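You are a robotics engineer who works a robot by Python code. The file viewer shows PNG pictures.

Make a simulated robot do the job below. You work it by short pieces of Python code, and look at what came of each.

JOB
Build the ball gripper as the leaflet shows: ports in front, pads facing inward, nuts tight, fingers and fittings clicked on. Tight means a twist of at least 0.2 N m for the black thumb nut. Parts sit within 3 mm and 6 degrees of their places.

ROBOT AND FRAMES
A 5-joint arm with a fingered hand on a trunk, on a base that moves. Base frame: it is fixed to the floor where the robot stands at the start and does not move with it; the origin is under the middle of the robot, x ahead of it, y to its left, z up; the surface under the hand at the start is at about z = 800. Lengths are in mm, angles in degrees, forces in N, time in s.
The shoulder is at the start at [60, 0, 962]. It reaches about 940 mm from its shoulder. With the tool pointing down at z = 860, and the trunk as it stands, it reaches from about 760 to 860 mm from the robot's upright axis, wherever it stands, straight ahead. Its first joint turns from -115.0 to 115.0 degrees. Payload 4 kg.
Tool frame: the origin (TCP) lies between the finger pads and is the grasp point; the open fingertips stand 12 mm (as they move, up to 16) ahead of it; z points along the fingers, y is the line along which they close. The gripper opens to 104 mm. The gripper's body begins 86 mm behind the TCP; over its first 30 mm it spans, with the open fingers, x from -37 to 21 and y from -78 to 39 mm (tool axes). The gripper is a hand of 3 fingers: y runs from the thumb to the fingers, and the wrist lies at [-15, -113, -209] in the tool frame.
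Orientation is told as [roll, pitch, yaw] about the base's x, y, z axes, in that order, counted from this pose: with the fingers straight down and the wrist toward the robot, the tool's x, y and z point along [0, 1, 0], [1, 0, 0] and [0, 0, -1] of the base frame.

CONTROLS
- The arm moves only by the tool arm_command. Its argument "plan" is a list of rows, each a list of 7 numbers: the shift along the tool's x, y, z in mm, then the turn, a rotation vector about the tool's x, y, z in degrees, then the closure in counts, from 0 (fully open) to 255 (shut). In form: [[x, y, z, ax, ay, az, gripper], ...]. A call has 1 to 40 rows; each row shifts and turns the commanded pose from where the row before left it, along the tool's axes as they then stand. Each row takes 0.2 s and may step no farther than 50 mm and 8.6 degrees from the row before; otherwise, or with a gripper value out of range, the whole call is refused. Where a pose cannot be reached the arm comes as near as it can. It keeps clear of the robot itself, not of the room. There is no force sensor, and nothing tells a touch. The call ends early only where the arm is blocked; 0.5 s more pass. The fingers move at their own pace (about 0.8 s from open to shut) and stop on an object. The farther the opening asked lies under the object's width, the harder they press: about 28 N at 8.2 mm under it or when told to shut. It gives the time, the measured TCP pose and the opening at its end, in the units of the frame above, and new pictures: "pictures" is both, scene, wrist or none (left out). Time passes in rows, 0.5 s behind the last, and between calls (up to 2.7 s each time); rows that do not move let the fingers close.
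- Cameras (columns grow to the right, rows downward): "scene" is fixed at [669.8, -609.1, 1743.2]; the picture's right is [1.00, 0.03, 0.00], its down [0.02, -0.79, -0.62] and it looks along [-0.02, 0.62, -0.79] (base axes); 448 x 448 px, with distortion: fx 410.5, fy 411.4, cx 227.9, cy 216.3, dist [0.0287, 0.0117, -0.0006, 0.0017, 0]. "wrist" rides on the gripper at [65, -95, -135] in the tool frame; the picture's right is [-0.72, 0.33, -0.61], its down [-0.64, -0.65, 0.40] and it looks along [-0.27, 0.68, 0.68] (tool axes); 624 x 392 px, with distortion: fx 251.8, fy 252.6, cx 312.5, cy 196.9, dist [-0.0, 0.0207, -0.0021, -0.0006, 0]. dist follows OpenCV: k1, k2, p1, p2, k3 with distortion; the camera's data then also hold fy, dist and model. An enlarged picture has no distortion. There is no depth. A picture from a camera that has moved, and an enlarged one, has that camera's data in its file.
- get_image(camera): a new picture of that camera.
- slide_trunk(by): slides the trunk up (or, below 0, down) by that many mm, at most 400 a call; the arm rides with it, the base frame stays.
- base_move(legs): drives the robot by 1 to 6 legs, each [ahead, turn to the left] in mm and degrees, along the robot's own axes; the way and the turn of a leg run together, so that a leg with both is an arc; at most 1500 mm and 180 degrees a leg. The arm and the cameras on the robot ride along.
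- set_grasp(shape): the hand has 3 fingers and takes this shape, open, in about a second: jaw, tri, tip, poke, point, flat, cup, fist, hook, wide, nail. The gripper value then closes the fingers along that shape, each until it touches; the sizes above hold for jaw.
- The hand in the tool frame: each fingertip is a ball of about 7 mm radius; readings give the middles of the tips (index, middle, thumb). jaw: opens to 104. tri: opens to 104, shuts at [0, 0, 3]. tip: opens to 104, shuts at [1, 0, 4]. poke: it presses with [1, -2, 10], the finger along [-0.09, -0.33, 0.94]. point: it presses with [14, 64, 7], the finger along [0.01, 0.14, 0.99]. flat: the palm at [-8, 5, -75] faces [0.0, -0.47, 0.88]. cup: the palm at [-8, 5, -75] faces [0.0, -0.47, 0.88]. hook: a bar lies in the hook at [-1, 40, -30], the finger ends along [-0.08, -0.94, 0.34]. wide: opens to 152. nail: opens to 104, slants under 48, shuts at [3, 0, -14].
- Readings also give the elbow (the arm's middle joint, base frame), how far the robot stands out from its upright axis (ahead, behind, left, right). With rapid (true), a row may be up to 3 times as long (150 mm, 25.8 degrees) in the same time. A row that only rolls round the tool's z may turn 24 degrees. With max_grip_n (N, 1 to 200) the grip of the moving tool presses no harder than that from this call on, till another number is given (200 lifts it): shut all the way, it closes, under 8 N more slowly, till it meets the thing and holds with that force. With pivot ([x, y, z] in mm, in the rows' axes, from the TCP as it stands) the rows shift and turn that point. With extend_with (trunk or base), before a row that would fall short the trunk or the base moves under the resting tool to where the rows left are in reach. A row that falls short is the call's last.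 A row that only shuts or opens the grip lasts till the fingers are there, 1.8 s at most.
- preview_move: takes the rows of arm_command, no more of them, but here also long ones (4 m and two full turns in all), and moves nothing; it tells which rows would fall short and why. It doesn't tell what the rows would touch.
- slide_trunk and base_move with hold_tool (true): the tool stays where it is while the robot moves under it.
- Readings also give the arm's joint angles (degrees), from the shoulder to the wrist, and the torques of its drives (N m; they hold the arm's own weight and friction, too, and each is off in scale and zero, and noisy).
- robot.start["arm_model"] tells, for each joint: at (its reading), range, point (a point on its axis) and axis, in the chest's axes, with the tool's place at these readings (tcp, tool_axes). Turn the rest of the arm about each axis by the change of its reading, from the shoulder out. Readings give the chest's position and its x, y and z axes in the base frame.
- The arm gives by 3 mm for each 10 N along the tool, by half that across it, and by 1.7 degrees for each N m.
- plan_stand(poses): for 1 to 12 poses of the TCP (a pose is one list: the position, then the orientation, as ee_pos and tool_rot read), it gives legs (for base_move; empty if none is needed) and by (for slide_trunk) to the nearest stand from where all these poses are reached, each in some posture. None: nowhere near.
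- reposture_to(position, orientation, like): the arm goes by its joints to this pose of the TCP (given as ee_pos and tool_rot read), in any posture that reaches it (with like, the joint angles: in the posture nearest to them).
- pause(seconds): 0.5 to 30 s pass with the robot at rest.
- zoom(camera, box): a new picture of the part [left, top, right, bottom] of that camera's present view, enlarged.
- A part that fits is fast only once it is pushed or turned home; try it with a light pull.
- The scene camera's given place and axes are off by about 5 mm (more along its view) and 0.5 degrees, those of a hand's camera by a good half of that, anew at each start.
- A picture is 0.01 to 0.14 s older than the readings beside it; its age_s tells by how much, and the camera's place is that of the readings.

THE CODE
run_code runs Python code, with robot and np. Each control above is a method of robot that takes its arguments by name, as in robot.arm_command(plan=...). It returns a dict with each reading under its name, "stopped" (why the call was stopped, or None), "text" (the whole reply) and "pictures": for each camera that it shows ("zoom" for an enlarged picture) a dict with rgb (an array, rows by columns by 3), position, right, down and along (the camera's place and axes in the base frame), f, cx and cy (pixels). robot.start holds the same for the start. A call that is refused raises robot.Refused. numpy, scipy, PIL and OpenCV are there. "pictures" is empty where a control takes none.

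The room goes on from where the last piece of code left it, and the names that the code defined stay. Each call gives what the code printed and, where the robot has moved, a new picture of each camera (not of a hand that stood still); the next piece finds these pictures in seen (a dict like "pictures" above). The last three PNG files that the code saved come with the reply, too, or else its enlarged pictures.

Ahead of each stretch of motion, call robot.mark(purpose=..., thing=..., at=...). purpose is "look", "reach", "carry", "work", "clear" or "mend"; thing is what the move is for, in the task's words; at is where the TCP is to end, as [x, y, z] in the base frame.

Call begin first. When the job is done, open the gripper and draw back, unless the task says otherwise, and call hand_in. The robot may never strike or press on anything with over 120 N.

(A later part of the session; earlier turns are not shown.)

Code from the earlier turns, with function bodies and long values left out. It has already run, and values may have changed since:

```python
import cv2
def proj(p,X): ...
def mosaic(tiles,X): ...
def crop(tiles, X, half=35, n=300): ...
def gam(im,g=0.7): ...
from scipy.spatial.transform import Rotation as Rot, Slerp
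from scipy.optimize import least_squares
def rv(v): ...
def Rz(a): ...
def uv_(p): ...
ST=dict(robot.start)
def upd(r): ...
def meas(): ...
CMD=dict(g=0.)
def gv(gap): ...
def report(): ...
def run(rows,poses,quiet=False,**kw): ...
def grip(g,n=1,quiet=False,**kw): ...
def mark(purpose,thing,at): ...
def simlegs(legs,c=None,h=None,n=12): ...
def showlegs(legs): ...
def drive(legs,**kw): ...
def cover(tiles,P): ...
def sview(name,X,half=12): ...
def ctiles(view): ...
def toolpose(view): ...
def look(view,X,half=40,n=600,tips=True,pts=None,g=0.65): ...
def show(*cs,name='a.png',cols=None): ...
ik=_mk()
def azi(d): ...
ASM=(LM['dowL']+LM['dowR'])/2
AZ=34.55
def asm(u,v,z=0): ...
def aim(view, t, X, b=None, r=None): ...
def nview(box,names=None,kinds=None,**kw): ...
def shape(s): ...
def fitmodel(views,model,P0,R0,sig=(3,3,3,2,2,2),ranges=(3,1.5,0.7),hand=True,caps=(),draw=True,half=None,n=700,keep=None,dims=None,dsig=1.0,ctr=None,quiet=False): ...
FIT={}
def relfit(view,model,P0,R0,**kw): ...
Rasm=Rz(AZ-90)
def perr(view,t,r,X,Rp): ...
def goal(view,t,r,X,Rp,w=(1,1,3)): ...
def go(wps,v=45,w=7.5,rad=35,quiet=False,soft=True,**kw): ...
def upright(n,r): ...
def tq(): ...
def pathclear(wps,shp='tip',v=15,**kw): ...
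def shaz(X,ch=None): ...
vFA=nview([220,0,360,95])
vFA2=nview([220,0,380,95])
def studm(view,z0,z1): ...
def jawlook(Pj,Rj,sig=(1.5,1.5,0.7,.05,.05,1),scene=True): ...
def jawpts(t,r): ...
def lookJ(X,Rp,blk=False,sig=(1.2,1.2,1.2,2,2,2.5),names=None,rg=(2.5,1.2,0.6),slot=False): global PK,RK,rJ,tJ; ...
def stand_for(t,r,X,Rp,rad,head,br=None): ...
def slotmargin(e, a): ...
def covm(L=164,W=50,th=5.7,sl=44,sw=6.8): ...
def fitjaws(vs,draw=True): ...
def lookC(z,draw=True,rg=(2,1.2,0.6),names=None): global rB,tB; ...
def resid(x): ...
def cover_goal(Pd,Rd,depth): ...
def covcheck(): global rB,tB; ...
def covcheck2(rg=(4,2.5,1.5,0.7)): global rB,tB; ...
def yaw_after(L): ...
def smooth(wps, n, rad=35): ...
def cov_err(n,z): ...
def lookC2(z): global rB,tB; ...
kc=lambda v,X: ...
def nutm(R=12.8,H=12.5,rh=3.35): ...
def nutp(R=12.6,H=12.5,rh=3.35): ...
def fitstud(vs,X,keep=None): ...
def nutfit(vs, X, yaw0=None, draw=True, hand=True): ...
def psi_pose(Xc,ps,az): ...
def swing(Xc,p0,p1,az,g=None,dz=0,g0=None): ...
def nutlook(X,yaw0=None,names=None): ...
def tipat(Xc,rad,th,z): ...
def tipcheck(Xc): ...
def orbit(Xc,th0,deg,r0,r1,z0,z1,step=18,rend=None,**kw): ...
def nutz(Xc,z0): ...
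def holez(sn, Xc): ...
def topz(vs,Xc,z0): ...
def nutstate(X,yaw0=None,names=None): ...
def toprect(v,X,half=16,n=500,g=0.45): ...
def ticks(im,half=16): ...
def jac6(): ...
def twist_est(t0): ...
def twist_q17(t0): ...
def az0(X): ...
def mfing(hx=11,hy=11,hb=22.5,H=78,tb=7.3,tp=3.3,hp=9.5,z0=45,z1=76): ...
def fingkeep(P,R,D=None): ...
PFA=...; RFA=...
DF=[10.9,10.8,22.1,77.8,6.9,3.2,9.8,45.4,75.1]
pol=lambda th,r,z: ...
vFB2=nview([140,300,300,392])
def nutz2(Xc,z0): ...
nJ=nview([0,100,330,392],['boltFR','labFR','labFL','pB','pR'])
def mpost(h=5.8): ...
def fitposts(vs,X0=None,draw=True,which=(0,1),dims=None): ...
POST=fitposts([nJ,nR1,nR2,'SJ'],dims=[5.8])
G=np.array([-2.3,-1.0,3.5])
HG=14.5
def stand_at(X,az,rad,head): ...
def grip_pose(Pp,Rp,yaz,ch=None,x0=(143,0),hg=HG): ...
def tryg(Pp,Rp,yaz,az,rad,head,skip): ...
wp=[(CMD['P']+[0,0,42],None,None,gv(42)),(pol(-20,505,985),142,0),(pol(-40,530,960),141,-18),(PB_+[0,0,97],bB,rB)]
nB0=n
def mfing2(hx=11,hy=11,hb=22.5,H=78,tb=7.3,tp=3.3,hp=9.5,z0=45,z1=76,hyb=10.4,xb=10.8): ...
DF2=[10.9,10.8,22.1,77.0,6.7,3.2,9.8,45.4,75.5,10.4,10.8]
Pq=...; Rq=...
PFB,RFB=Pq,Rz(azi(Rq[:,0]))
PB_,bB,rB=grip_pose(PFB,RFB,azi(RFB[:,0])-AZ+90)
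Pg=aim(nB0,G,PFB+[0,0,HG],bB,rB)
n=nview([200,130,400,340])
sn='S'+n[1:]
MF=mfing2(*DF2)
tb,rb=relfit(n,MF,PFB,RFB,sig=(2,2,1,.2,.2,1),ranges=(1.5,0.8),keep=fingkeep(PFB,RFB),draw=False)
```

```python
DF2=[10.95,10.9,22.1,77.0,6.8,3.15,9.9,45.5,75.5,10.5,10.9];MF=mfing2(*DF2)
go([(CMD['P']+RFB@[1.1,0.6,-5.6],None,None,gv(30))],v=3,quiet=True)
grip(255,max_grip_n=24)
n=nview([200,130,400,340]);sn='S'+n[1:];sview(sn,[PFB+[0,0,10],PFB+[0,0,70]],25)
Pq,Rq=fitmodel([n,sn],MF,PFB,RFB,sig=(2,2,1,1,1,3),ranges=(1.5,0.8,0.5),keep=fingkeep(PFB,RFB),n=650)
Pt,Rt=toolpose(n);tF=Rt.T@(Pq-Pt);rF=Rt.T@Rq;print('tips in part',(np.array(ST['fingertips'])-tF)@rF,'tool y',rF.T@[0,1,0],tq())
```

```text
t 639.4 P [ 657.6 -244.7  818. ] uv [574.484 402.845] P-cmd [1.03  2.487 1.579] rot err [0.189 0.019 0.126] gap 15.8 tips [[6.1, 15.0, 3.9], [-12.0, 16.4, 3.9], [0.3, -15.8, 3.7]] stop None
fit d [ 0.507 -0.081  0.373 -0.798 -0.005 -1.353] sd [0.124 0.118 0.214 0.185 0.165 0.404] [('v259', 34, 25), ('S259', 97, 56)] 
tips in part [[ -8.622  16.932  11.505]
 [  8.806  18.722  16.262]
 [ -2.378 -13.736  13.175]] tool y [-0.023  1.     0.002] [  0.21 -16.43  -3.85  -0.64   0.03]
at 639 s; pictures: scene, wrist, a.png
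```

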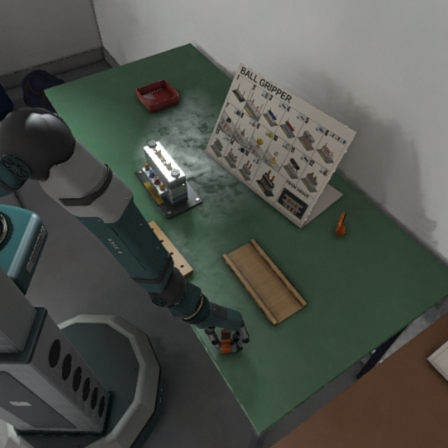

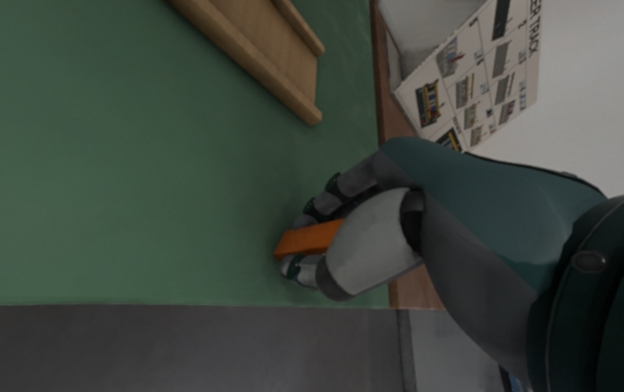

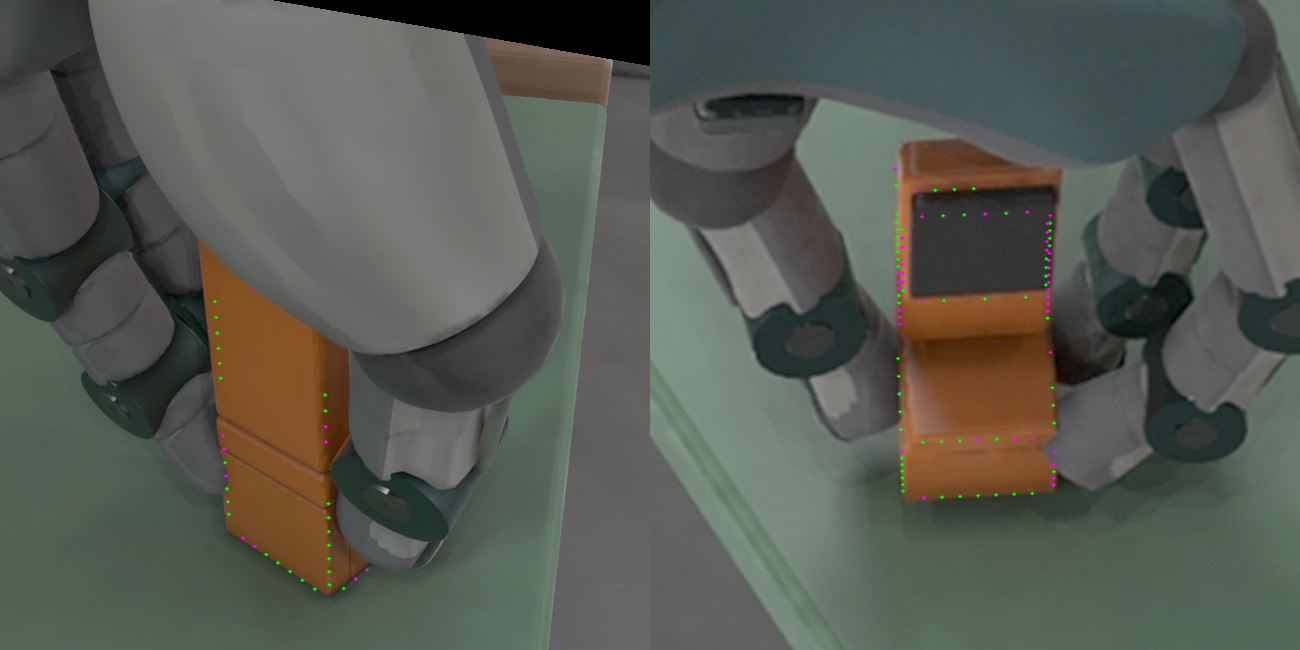

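```python
XL,RL=POST[0][0],Rz(AZ-90+1.5)
mark('carry','first orange finger',XL+[0,0,0])
Pup=pol(-49.5,495,990)
run(*smooth([(CMD['P']+[0,0,70],),(Pup,)],12,rad=40))
def fingheld(t,r,names=None,rg=(2.5,1.2,0.7),box=[200,130,400,340],sig=(1.5,1.5,1.5,2.5,2.5,3),extra=[],n_=600,caps=()):
    n=nview(box,names);sn='S'+n[1:];Pt,Rt=toolpose(n);P0=Pt+Rt@t;R0_=Rt@r;sview(sn,[P0,P0+R0_@[0,0,70]]+extra,20)
    for it in range(2):P0,R0_=fitmodel([n,sn],MF,P0,R0_,sig=sig,ranges=rg if it==0 else (0.9,0.5),keep=fingkeep(P0,R0_),n=n_,quiet=it==0,draw=it==1,caps=caps)
    t2=Rt.T@(P0-Pt);r2=Rt.T@R0_;print('change in hand',t2-t,Rot.from_matrix(r2@r.T).as_rotvec(degrees=True),'axis',Rasm.T@R0_[:,2],'pad az',round(azi(R0_[:,0])-AZ,2),'gap',ST['finger_gap'])
    return n,t2,r2
n,tF,rF=fingheld(tF,rF);print((np.array(ST['fingertips'])-tF)@rF)
```

```text
t 642.1 P [ 614.8 -235.6  992.4] uv [542.716 372.754] P-cmd [1.503 0.699 2.4  ] rot err [0.07  0.208 0.082] gap 16.1 tips [[6.1, 15.0, 3.9], [-12.0, 16.4, 3.9], [0.3, -15.8, 3.7]] stop None
fit d [ 0.02   0.006 -0.055 -0.034 -0.009 -0.129] sd [0.104 0.1   0.145 0.199 0.15  0.377] [('v260', 36, 24), ('S260', 101, 71)] 
change in hand [-0.184  0.892  0.962] [ 1.543 -0.698 -2.711] axis [-0.004  0.049  0.999] pad az -118.03 gap 16.1
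[[ -8.249  15.876  13.105]
 [  9.293  16.814  17.685]
 [ -3.179 -15.05   13.526]]
at 642 s; pictures: scene, wrist, a.png
```

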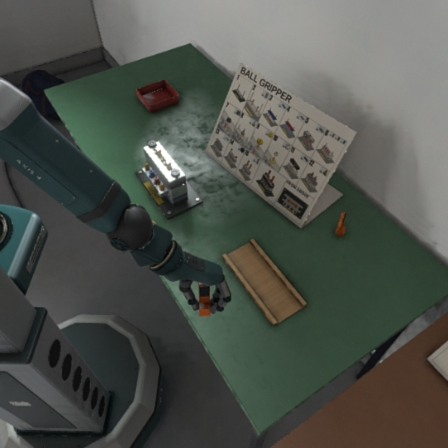

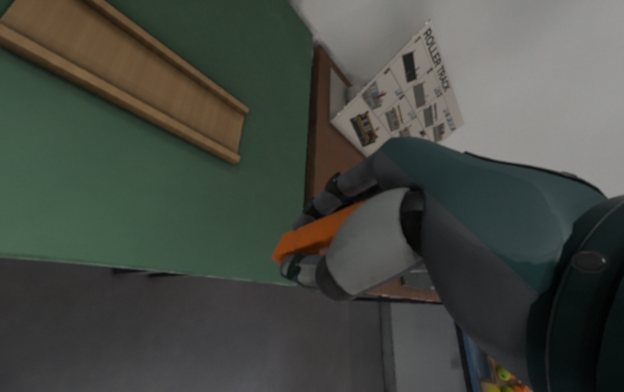

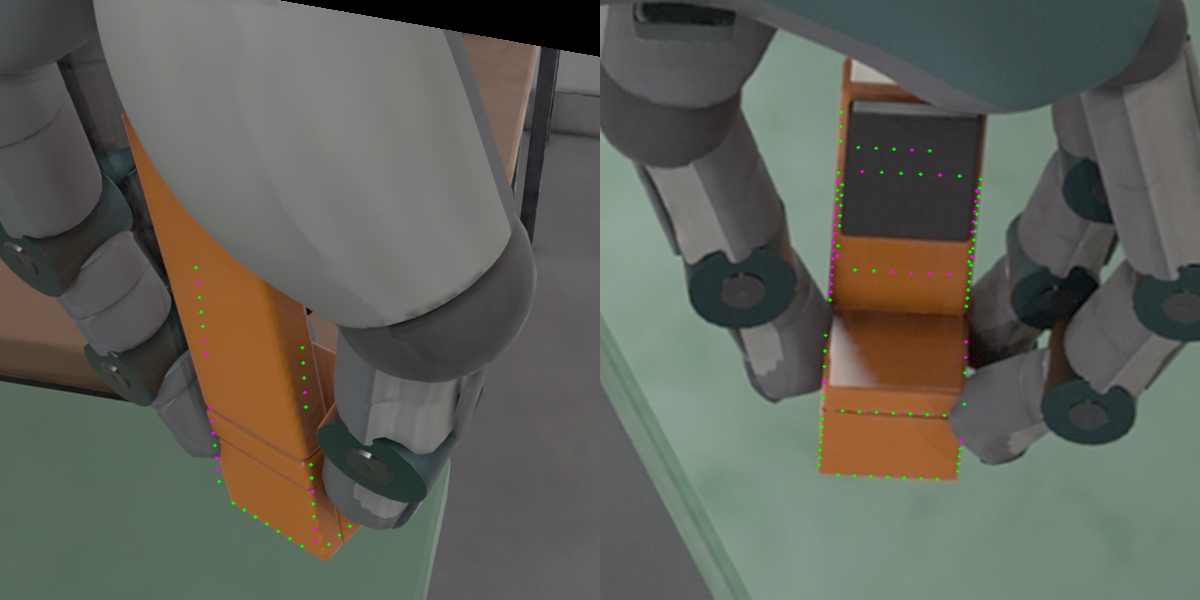

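```python
def multifit(vs,P0,R0_,starts,piv=14):
    res=[]
    import io,contextlib
    for a in starts:
        R1=R0_@Rot.from_rotvec(np.radians(a)).as_matrix();P1=P0+R0_@[0,0,piv]-R1@[0,0,piv]
        P1,R1=fitmodel(vs,MF,P1,R1,sig=(2,2,2,4,4,4),ranges=(3,1.5,0.8),keep=fingkeep(P1,R1),draw=False,quiet=True)
        f=io.StringIO()
        with contextlib.redirect_stdout(f):P1,R1=fitmodel(vs,MF,P1,R1,sig=(1,1,1,2,2,2),ranges=(1,0.6),keep=fingkeep(P1,R1),draw=False)
        s=f.getvalue();cnt=eval(s[s.index('[('):s.rindex(')]')+2]);res.append((sum(c[2] for c in cnt),P1,R1));print(a,cnt,Rot.from_matrix(R0_.T@R1).as_rotvec(degrees=True))
    _,P1,R1=max(res,key=lambda r:r[0]);return fitmodel(vs,MF,P1,R1,sig=(1,1,1,2,2,2),ranges=(0.8,0.5),keep=fingkeep(P1,R1),n=650)
Pt,Rt=toolpose(n);sn='S'+n[1:]
Pq,Rq=multifit([n,sn],Pt+Rt@tF,Rt@rF,[(0,-6,0),(0,-10,0),(0,-14,0),(-2,-12,0),(0,-18,0)])
t2=Rt.T@(Pq-Pt);r2=Rt.T@Rq;print((np.array(ST['fingertips'])-t2)@r2,'axis',Rasm.T@Rq[:,2],'tool y in part',r2.T@[0,1,0],'tool z in part',r2.T@[0,0,1])
```

```text
(0, -6, 0) [('v260', 41, 34), ('S260', 82, 41)] [-0.415 -8.603  0.421]
(0, -10, 0) [('v260', 40, 35), ('S260', 82, 42)] [-0.385 -8.674  0.332]
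(0, -14, 0) [('v260', 40, 33), ('S260', 82, 42)] [-0.386 -8.657  0.314]
(-2, -12, 0) [('v260', 40, 25), ('S260', 80, 54)] [-0.934 -8.589 -0.127]
(0, -18, 0) [('v260', 59, 40), ('S260', 74, 51)] [ -1.26  -13.809  -0.146]
fit d [-0.046  0.169 -0.126  0.157  0.084  0.066] sd [0.121 0.138 0.164 0.209 0.237 0.324] [('v260', 59, 41), ('S260', 71, 49)] 
[[ -6.993  15.731  16.534]
 [ 11.136  16.632  16.866]
 [ -2.017 -15.177  15.04 ]] axis [-0.202  0.179  0.963] tool y in part [0.027 0.998 0.058] tool z in part [ 0.015  0.057 -0.998]
at 642 s; pictures: a.png
```

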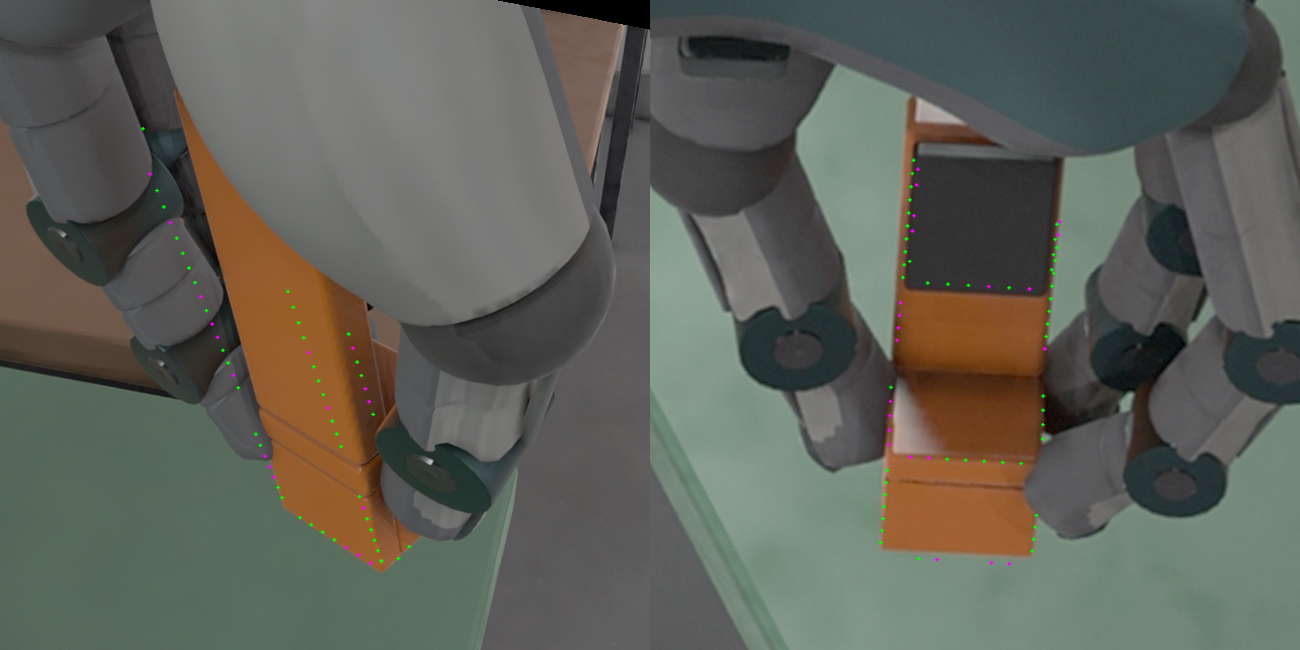

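```python
Pq,Rq=multifit([n,sn],Pt+Rt@tF,Rt@rF,[(0,-8.6,0)])
t2=Rt.T@(Pq-Pt);r2=Rt.T@Rq;print((np.array(ST['fingertips'])-t2)@r2,'axis',Rasm.T@Rq[:,2],'tool y in part',r2.T@[0,1,0],'tool z in part',r2.T@[0,0,1])
```

```text
(0, -8.6, 0) [('v260', 41, 34), ('S260', 82, 43)] [-0.394 -8.63   0.394]
fit d [ 0.038  0.002 -0.012 -0.066 -0.211  0.023] sd [0.117 0.12  0.164 0.205 0.203 0.306] [('v260', 41, 38), ('S260', 78, 56)] 
[[ -7.968  16.007  12.832]
 [ 10.071  16.813  14.701]
 [ -3.112 -14.953  12.393]] axis [-0.137  0.123  0.983] tool y in part [0.029 0.999 0.04 ] tool z in part [ 0.101  0.036 -0.994]
at 642 s; pictures: a.png
```

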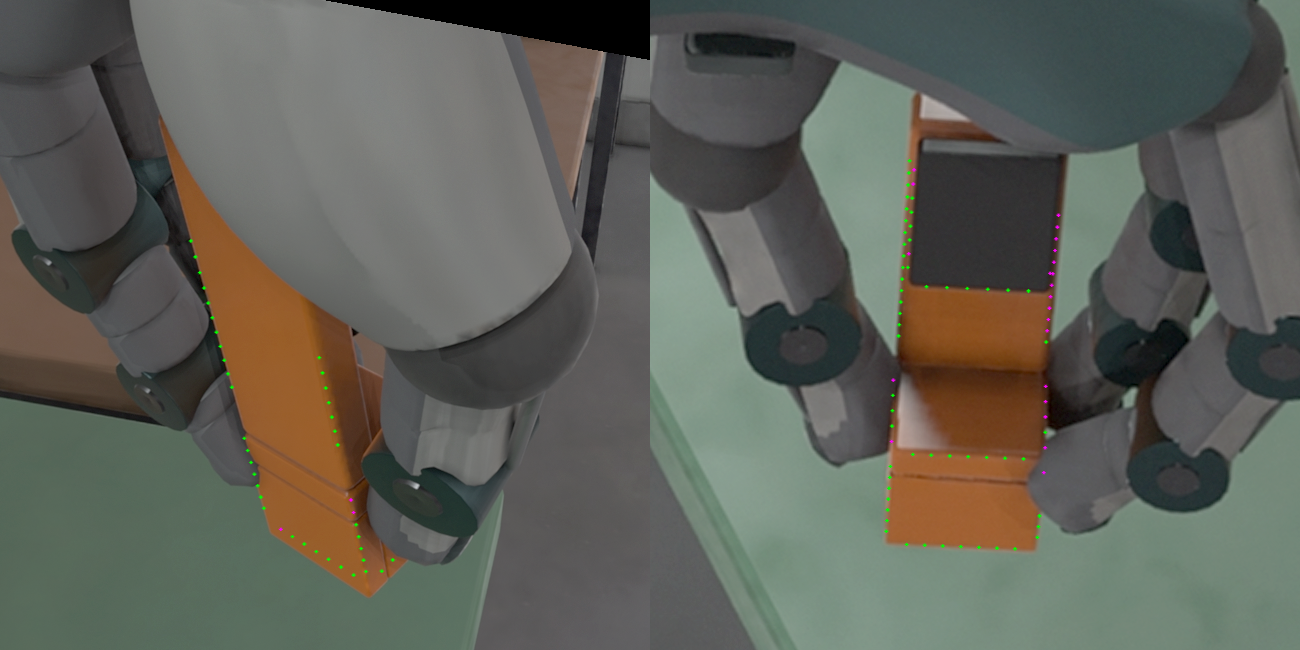

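```python
def searchfit(vs,P0,R0_,shifts,rots,piv=14,top=4,n_=650,caps=()):
    import io,contextlib
    res=[]
    for d in shifts:
      for a in rots:
        R1=R0_@Rot.from_rotvec(np.radians(a)).as_matrix();P1=P0+R0_@[0,0,piv]-R1@[0,0,piv]+R0_@np.array(d,float)
        P1,R1=fitmodel(vs,MF,P1,R1,sig=(2,2,2,3,3,3),ranges=(2,1),keep=fingkeep(P1,R1),draw=False,quiet=True,caps=caps)
        res.append((edgescore(vs,P1,R1),P1,R1,d,a))
    res.sort(key=lambda r:-r[0])
    for s,P1,R1,d,a in res[:top]:print(round(s,3),d,a,R0_.T@(P1-P0),Rot.from_matrix(R0_.T@R1).as_rotvec(degrees=True))
    _,P1,R1,_,_=res[0];return fitmodel(vs,MF,P1,R1,sig=(1,1,1,2,2,2),ranges=(0.8,0.5),keep=fingkeep(P1,R1),n=n_,caps=caps)
def edgescore(vs,P,R):
    Xm=np.array([m[0] for m in MF]);T=np.array([m[1] for m in MF])@R.T;X=P+Xm@R.T;tot=0
    for v in vs:
        CT=ctiles(v);c=CT[0]['position'];vis=np.array([m[2] is None or any((R@np.array(f,float))@(c-xx)>0.08*np.linalg.norm(c-xx) for f in m[2]) for m,xx in zip(MF,X)])&fingkeep(P,R)(v,Xm)
        i=np.where(vis)[0];N=np.cross(T[i],X[i]-c);N/=np.linalg.norm(N,axis=1)[:,None];ts=cover(CT,X[i]) or CT[:1]
        im=np.sqrt(mosaic(ts,X[i][:,None]+N[:,None]*np.array([-0.6,0.6])[None,:,None]).astype(float));g=np.linalg.norm(im[:,0]-im[:,1],axis=1)*(im.sum(-1)>0).all(1)
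        tot+=np.minimum(g,3).sum()
    return tot
Pq,Rq=searchfit([n,sn],Pq,Rq,[(0,0,0),(0,0,-3),(-1.5,0,-3),(-2.5,0,-4),(-1,0,-1.5)],[(0,0,0),(0,3,0),(0,-3,0)])
t2=Rt.T@(Pq-Pt);r2=Rt.T@Rq;print((np.array(ST['fingertips'])-t2)@r2,'axis',Rasm.T@Rq[:,2],'tool y in part',r2.T@[0,1,0],'tool z in part',r2.T@[0,0,1])
```

```text
447.037 (0, 0, 0) (0, -3, 0) [0.151 0.087 0.118] [-0.34  -0.001 -0.632]
444.057 (0, 0, 0) (0, 0, 0) [ 0.059 -0.021  0.079] [-0.295  0.103 -0.056]
443.974 (-1, 0, -1.5) (0, 3, 0) [-1.013 -0.402 -0.915] [-0.556  1.42   1.913]
443.342 (-1.5, 0, -3) (0, 3, 0) [-1.004 -0.388 -0.944] [-0.556  1.401  1.822]
fit d [-0.079 -0.052  0.242  0.091  0.447  0.103] sd [0.116 0.132 0.168 0.236 0.209 0.36 ] [('v260', 40, 32), ('S260', 78, 53)] 
[[ -8.357  15.787  12.675]
 [  9.671  16.709  14.598]
 [ -3.258 -15.126  11.844]] axis [-0.129  0.133  0.983] tool y in part [0.021 0.998 0.053] tool z in part [ 0.103  0.05  -0.993]
at 642 s; pictures: a.png
```

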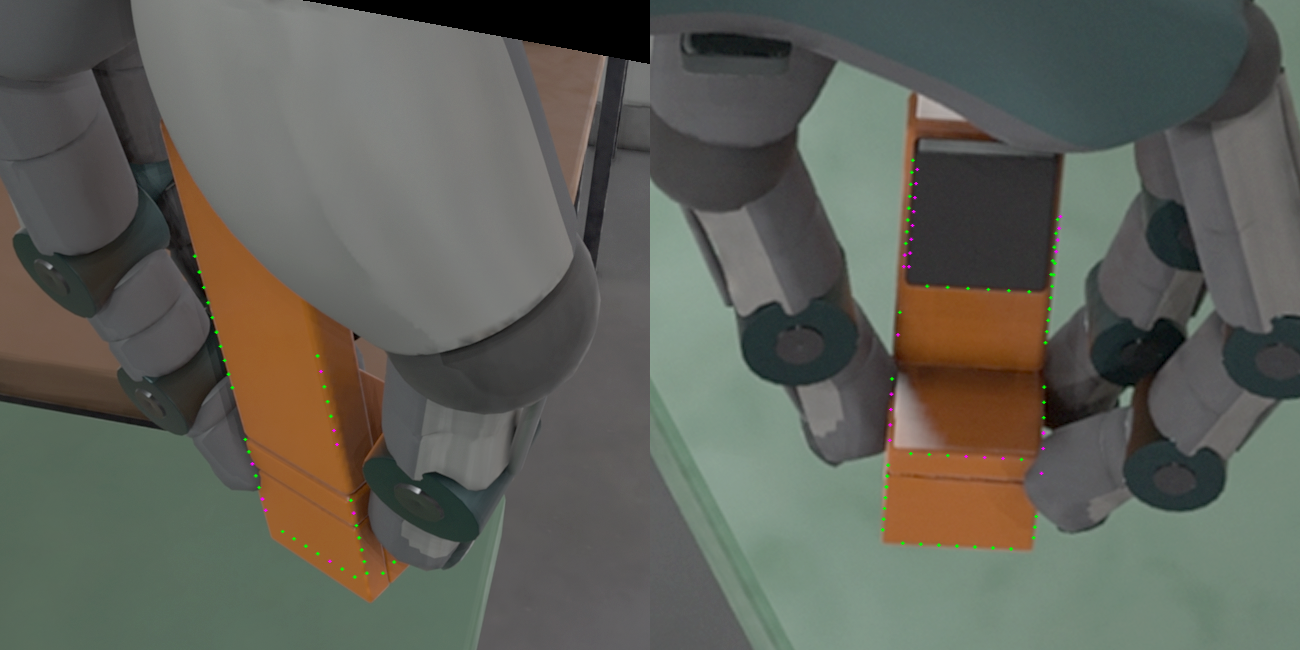

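```python
nold=n
upd(robot.pause(seconds=0.5));report()
n=nview([200,130,400,340]);sn='S'+n[1:];sview(sn,[Pq,Pq+Rq@[0,0,70]],20)
X=Pq+Rq@[0,0,25]
show(look(nold,X,45,500),look(n,X,45,500),look('S'+nold[1:],X,45,500),look(sn,X,45,500),cols=2)
print(toolpose(n)[0]-toolpose(nold)[0],toolpose(n)[0]-meas()[0])
```

```text
t 642.6 P [ 614.7 -235.6  992.3] uv [542.659 372.672] P-cmd [1.403 0.699 2.3  ] rot err [0.07  0.208 0.082] gap 16.1 tips [[6.1, 15.0, 3.9], [-12.0, 16.4, 3.9], [0.3, -15.8, 3.7]] stop None
[-0.058 -0.001 -0.107] [-0.061 -0.682 -0.011]
at 643 s; pictures: scene, wrist, a.png
```

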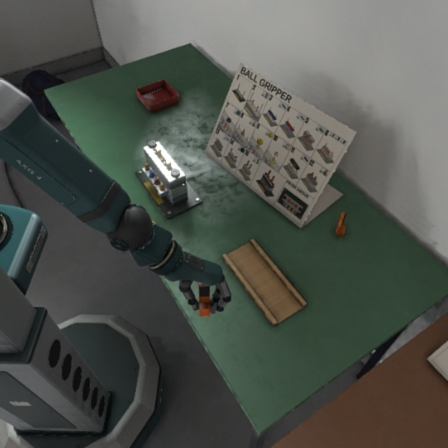

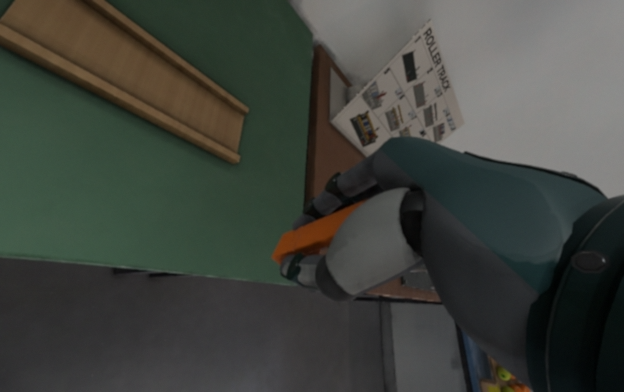

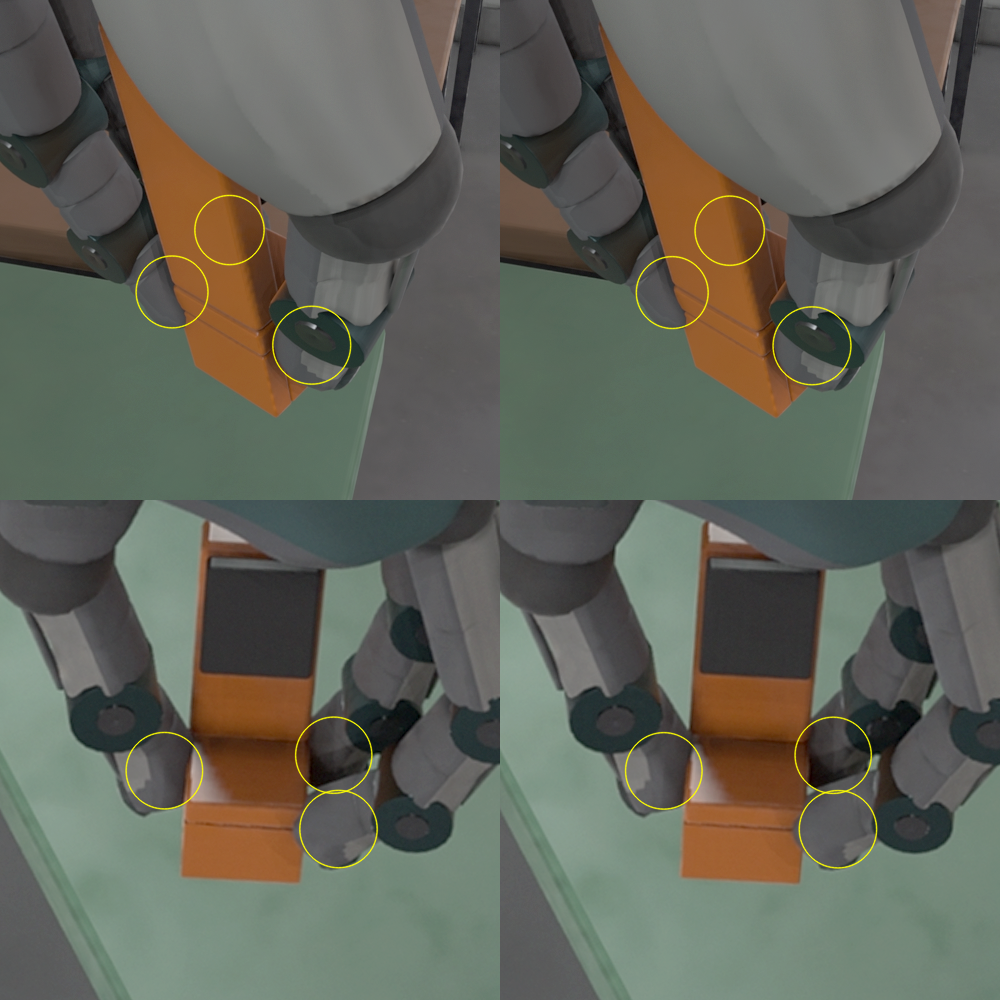

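```python
cw=look(n,X,45,500);cs=look(sn,X,45,500)
obs=[(cw,(-11,-11,0),(276,417)),(cw,(-11,11,0),(194,367)),(cw,(-11,-11,22),(260,333)),(cw,(-11,11,22),(173,283)),
     (cs,(11,-11,0),(182,378)),(cs,(11,11,0),(301,383)),(cs,(11,-11,22),(187,301)),(cs,(-1,-10,45.5),(200,174)),(cs,(-1,10,45.5),(312,179)),(cs,(-1,-10,75.5),(208,70))]
f=lambda x:np.concatenate([proj(c,(Pq+x[:3]+rv(x[3:])@Rq@np.array(p,float))[None])[0]-uv for c,p,uv in obs])
s=least_squares(f,np.zeros(6));print(s.x,f(s.x).round(1));P1,R1=Pq+s.x[:3],rv(s.x[3:])@Rq
def groove(hx=10.95,hy=10.9):
    out=[]
    def sg(a,b,k,faces):
        a=np.array(a,float);b=np.array(b,float);t=(b-a)/np.linalg.norm(b-a);return [(a+(b-a)*s,t,faces) for s in np.linspace(0.14,0.86,k)]
    return sg((-hx,-hy,17.1),(-hx,hy,17.1),6,[(-1,0,0)])+sg((hx,-hy,17.1),(hx,hy,17.1),6,[(1,0,0)])+sg((-hx,-hy,22.1),(-hx,hy,22.1),6,[(-1,0,0)])
MF=mfing2(*DF2)+groove()
Pq,Rq=fitmodel([n,sn],MF,P1,R1,sig=(1,1,1,2,2,2),ranges=(1,0.6),keep=fingkeep(P1,R1),n=650)
Pt,Rt=toolpose(n);t2=Rt.T@(Pq-Pt);r2=Rt.T@Rq;print((np.array(ST['fingertips'])-t2)@r2,'axis',Rasm.T@Rq[:,2],'tool y in part',r2.T@[0,1,0],'tool z in part',r2.T@[0,0,1])
```

```text
[-0.519  0.649 -1.722  0.126  0.504  1.595] [ 0.8 -3.6 -2.1 -2.3 -1.8  0.  -5.3  3.1 -2.8 -0.3 -2.1 -1.4 -1.3  6.5 -1.3  1.  -0.5  0.   0.6 -1.3]
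fit d [-0.002  0.156 -0.037  0.449 -0.474  0.348] sd [0.113 0.137 0.136 0.274 0.199 0.309] [('v261', 55, 28), ('S261', 81, 54)] 
[[ -6.788  16.397  14.004]
 [ 11.246  16.722  16.065]
 [ -2.731 -14.676  13.421]] axis [-0.125  0.124  0.984] tool y in part [0.054 0.997 0.046] tool z in part [ 0.113  0.04  -0.993]
at 643 s; pictures: a.png
```

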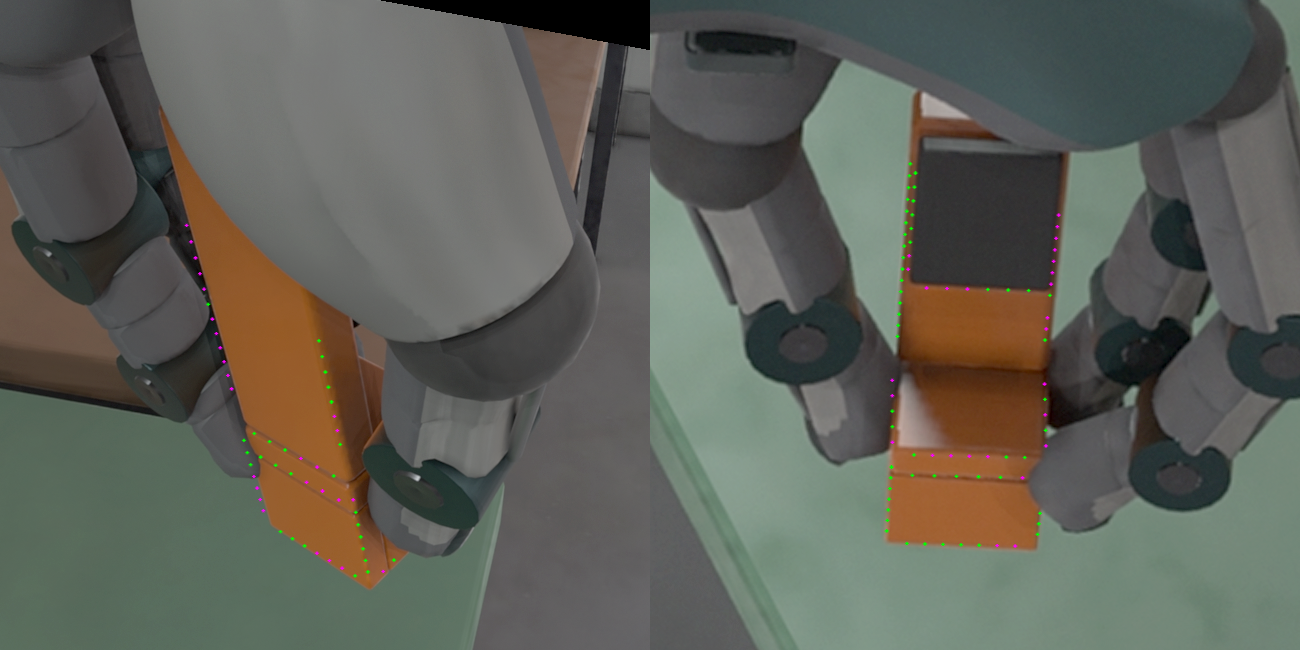

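```python
P1,R1=fitmodel([n],MF,Pq+Rt@[-0.5,-0.3,0.5],Rq,sig=(1.5,1.5,1.5,1.5,1.5,1.5),ranges=(1.5,0.8,0.5),keep=fingkeep(Pq,Rq),n=650)
tF=Rt.T@(P1-Pt);rF=Rt.T@R1;print(tF,(np.array(ST['fingertips'])-tF)@rF,'tool y in part',rF.T@[0,1,0],'tool z in part',rF.T@[0,0,1])
rFj=Rt.T@Rq
rFm=Rot.from_matrix([rF,rFj]).mean().as_matrix()
br=upright(n,rFm);print(br)
ch,a=stand_for(tF,rFm,XL,RL,490,80,tuple(br));print('az',a,uv_(ch[0]))
def endch(legs):return simlegs(legs)[-1]
def f(x):
    c,h=endch([[x[0],x[1]]]);az_,r_=shaz(XL,(c,h));d=XL-c-Rz(h)@[60,0,0];return [azi(d)-AZ-a,(np.hypot(d[0],d[1])-RAD)/10]
for RAD in(450,480,510):
    s=least_squares(f,[250,30]);print(RAD,s.x,s.fun);c,h=showlegs([s.x.tolist()]);print('rel az',a-(h-AZ))
```

```text
fit d [-0.333  0.294 -0.295 -0.159 -0.222 -1.561] sd [0.704 0.565 0.887 0.346 0.641 0.429] [('v261', 54, 51)] 
[-0.166 -2.234 18.61 ] [[ -7.378  16.761  14.741]
 [ 10.644  17.581  16.771]
 [ -2.466 -14.187  14.114]] tool y in part [0.027 0.999 0.047] tool z in part [ 0.11   0.044 -0.993]
[139.776  -9.899]
az -7.698935195487259 [23.587 26.716]
450 [194.968  33.892] [ 0. -0.]
max v chest 246.0 column 219.0
hand [(410, 460), (262, 521), (106, 552)]
end [32.033 74.432] heading 89.1 shoulder [-27.96   75.373]
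rel az -96.79981729711278
480 [197.298  45.074] [0. 0.]
max v chest 241.0 column 237.0
hand [(381, 474), (198, 531), (7, 539)]
end [27.057 56.355] heading 100.3 shoulder [-31.979  45.643]
rel az -107.98271608786692
510 [204.617  56.433] [ 0. -0.]
max v chest 255.0 column 252.0
hand [(349, 487), (128, 534), (-95, 508)]
end [19.772 38.043] heading 111.6 shoulder [-35.998  15.914]
rel az -119.34165106376705
at 643 s; pictures: a.png
```

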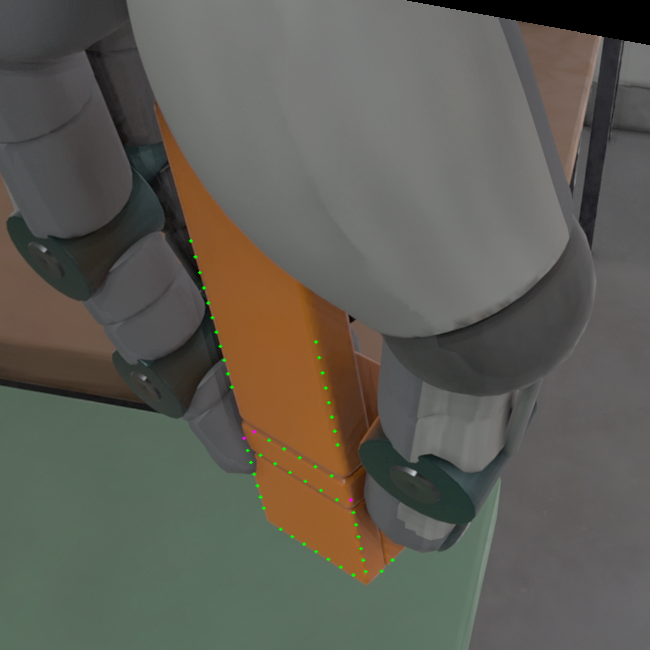

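```python
rFm=Rot.from_matrix([rF,rF,rFj]).mean().as_matrix();br=upright(n,rFm)
ch,a=stand_for(tF,rFm,XL,RL,455,90,tuple(br));RAD=455
s=least_squares(f,[200,35]);print(a,s.x)
c2=endch([s.x.tolist()]);print(ik(XL+[0,0,0],*br,c2)[0],ik(XL+[0,0,40],*br,c2)[0])
mark('carry','first orange finger',XL+[0,0,25])
drive([[s.x[0]*0.985,s.x[1]*1.01]])
NP=['boltFL','boltFR','labFL','labFR','pB','pR','boltBL']
n=nview([60,100,440,392],NP);Pt,Rt=toolpose(n)
P1,R1=fitmodel([n],MF,Pt+Rt@tF,Rt@rF,sig=(1.5,1.5,1.5,2.5,2.5,2.5),ranges=(2,1,0.5),keep=fingkeep(Pt+Rt@tF,Rt@rF),n=650)
print(ST['finger_gap'],Rt.T@(P1-Pt)-tF,Rot.from_matrix(Rt.T@R1@rF.T).as_rotvec(degrees=True))
```

```text
-7.331508851695221 [192.003  35.554]
[ 99.213  18.745 135.659 -14.636  -9.87 ] [ 99.213  12.193 135.083  -7.508  -9.87 ]
base [34.223 69.802] 1133.7 heading 91.07
t 645.0 P [506.7 236.8 992.5] uv [ 92.326 551.629] P-cmd [0. 0. 0.] rot err [-0.072 -0.05   0.334] gap 14.8 tips [[9.0, 14.0, 4.3], [-11.6, 16.0, 4.3], [0.3, -15.8, 3.7]] stop None
resect [-0.71  -0.472 -0.552  0.01  -0.086 -0.054] {'boltFR': 0.15, 'labFR': 0.06, 'pB': 0.11, 'pR': 0.15, 'boltBL': 0.33}
fit d [-1.015  0.104 -0.051 -0.532  1.246  3.517] sd [0.824 0.133 0.851 0.209 0.833 0.448] [('v262', 56, 53)] 
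14.8 [ 0.734 -0.691 -0.161] [ 0.252  0.432 -3.735]
at 645 s; pictures: scene, wrist, a.png
```

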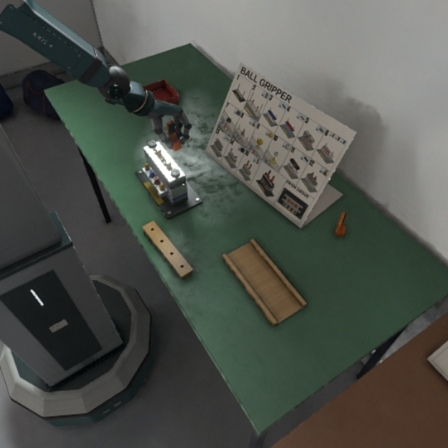

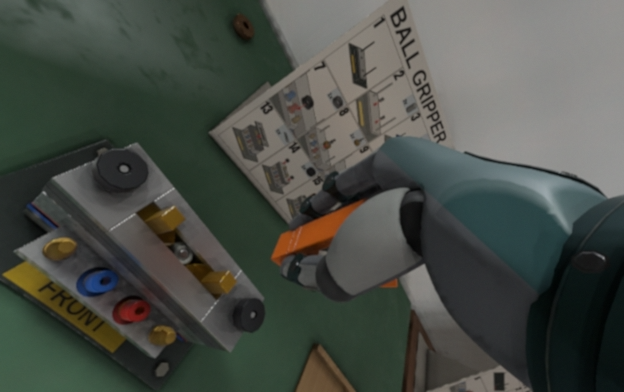

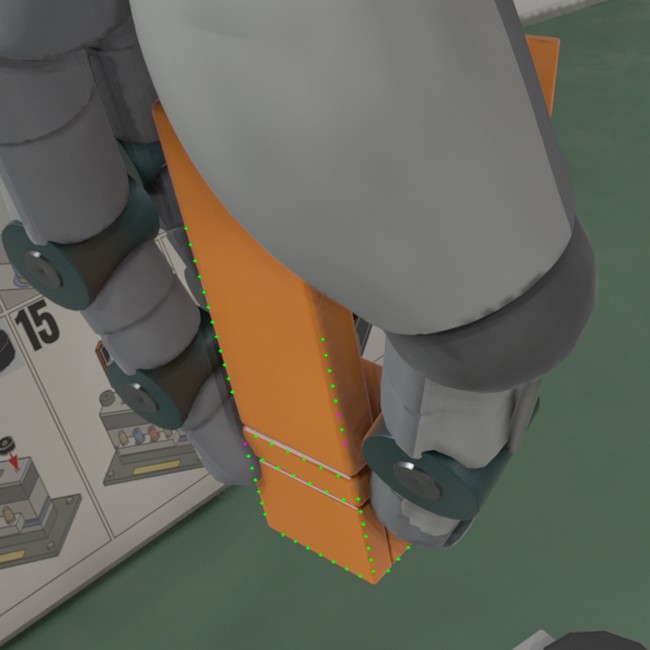

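```python
tF=Rt.T@(P1-Pt);rF=Rt.T@R1
sn='S'+n[1:];sview(sn,[P1,P1+R1@[0,0,70],XL],20)
Pq,Rq=fitmodel([n,sn],MF,P1,R1,sig=(1.5,1.5,1.5,1.5,1.5,1.5),ranges=(1.5,0.8,0.5),keep=fingkeep(P1,R1),n=650);imsF=FIT['ims']
tF=Rt.T@(Pq-Pt);rF=Rt.T@Rq;print(tF,(np.array(ST['fingertips'])-tF)@rF,Rot.from_matrix(Rq@R1.T).as_rotvec(degrees=True))
POST.update(fitposts([n,sn,nJ],POST,which=(0,),draw=False))
XL=POST[0][0];RL=Rz(azi(POST[0][1][:,0]))
Q,x=goal(n,tF,rF,XL+[0,0,8],RL,w=(3,3,0.01))
show(*imsF)
```

```text
fit d [ 0.964  0.157  0.322  0.107 -1.335  0.012] sd [0.12  0.108 0.077 0.165 0.177 0.33 ] [('v262', 53, 37), ('S262', 115, 81)] 
[-0.022 -2.099 18.287] [[ -8.949  16.412  13.666]
 [ 11.639  16.513  15.783]
 [ -3.015 -14.064  13.918]] [ 0.107 -1.335  0.012]
fit d [ 0.338  0.558 -0.853  0.123 -0.1   -1.853] sd [0.071 0.071 0.154 0.31  0.315 0.538] [('v262', 51, 41), ('S262', 50, 33), ('v256', 51, 46)] 
post 0 [-30.488   0.278  98.325] yaw 0.6
goal [140.525  -8.839] left over rot [0.    0.    3.515]
at 645 s; pictures: a.png
```

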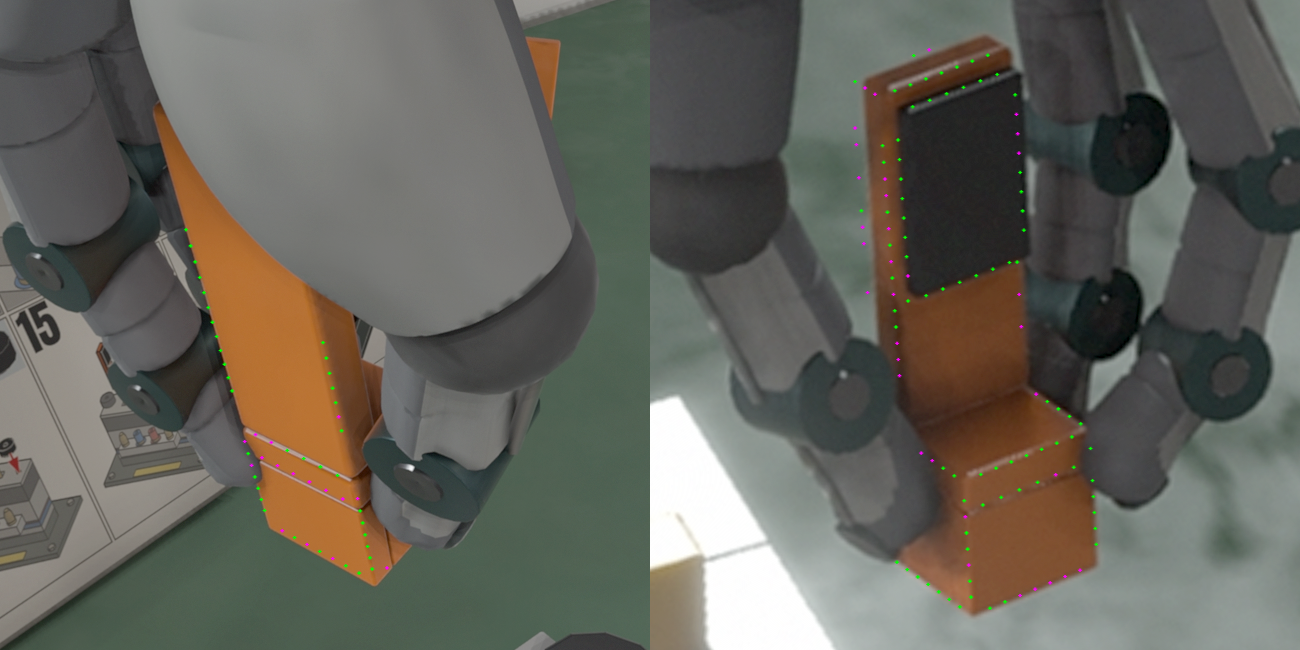

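```python
XL=(POST[0][0]+asm(-30.2,-0.3,99.2))/2;XL[2]=ASM[2]+99.1;RL=Rz(AZ-90+1.5)
Q,x=goal(n,tF,rF,XL+[0,0,7],RL,w=(3,3,0.7))
mark('carry','first orange finger',Q-[0,0,24])
run(*smooth([(Q+[0,0,14],x[0],x[1]),(Q,x[0],x[1])],11,rad=12))
def fingcheck(t,r,i,X,Rp,names,box=[100,100,420,392],post=True):
    n=nview(box,names);sn='S'+n[1:];Pt,Rt=toolpose(n);P0=Pt+Rt@t;R0_=Rt@r;sview(sn,[P0,P0+R0_@[0,0,70],X],20)
    P0,R0_=fitmodel([n,sn],MF,P0,R0_,sig=(1.5,1.5,1.5,2,2,2.5),ranges=(2.2,1.2,0.7),keep=fingkeep(P0,R0_),draw=False,quiet=True)
    P0,R0_=fitmodel([n,sn],MF,P0,R0_,sig=(1,1,1,1.5,1.5,2),ranges=(1.2,0.7,0.5),keep=fingkeep(P0,R0_),n=700,half=52,ctr=[0,0,28])
    t2=Rt.T@(P0-Pt);r2=Rt.T@R0_;print('change in hand',t2-t,Rot.from_matrix(r2@r.T).as_rotvec(degrees=True),'gap',ST['finger_gap'],ST['fingertips'])
    e,a=perr(n,t2,r2,X,Rp)
    if post:
        ims=[]
        for v in(n,sn):
            c=crop(ctiles(v),X+[0,0,2],24,600);im=gam(c['rgb'],0.65).copy()
            for uv in proj(c,X+np.array([m[0] for m in mpost()])@POST[i][1].T):cv2.circle(im,(int(uv[0]*16),int(uv[1]*16)),18,(0,255,255),-1,cv2.LINE_AA,4)
            for uv in proj(c,P0+np.array([m[0] for m in MF if m[0][2]<12])@R0_.T):cv2.circle(im,(int(uv[0]*16),int(uv[1]*16)),18,(0,255,0),-1,cv2.LINE_AA,4)
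            ims.append(im)
        show(*ims,name='b.png')
    return n,t2,r2,e,a
n,tF,rF,e,a=fingcheck(tF,rF,0,XL,RL,NP)
```

```text
goal [140.525  -8.563] left over rot [0.028 0.17  2.361]
t 647.8 P [448.5 271.3 961.5] uv [ 30.904 523.26 ] P-cmd [-0.954  0.253  1.516] rot err [0.022 0.205 0.118] gap 14.7 tips [[4.7, 15.6, 4.2], [-9.8, 14.9, 3.5], [1.0, -16.5, 3.2]] stop None
resect [ 0.597 -0.778 -1.355  0.047 -0.108 -0.01 ] {'boltFL': 0.04, 'boltFR': 0.04, 'labFL': 0.11, 'labFR': 0.08, 'pB': 0.17, 'pR': 0.23, 'boltBL': 0.1}
fit d [ 0.319 -0.222 -0.233 -0.557 -0.266 -2.223] sd [0.103 0.115 0.11  0.179 0.136 0.291] [('v263', 55, 41), ('S263', 134, 89)] 
change in hand [ 0.385  0.11  -0.037] [1.124 1.112 7.638] gap 14.7 [[4.7, 15.6, 4.2], [-9.8, 14.9, 3.5], [1.0, -16.5, 3.2]]
v263 part error uvz [-0.062  0.392  8.101] rot [-0.483  1.801 -5.585]
at 648 s; pictures: scene, wrist, a.png, b.png
```

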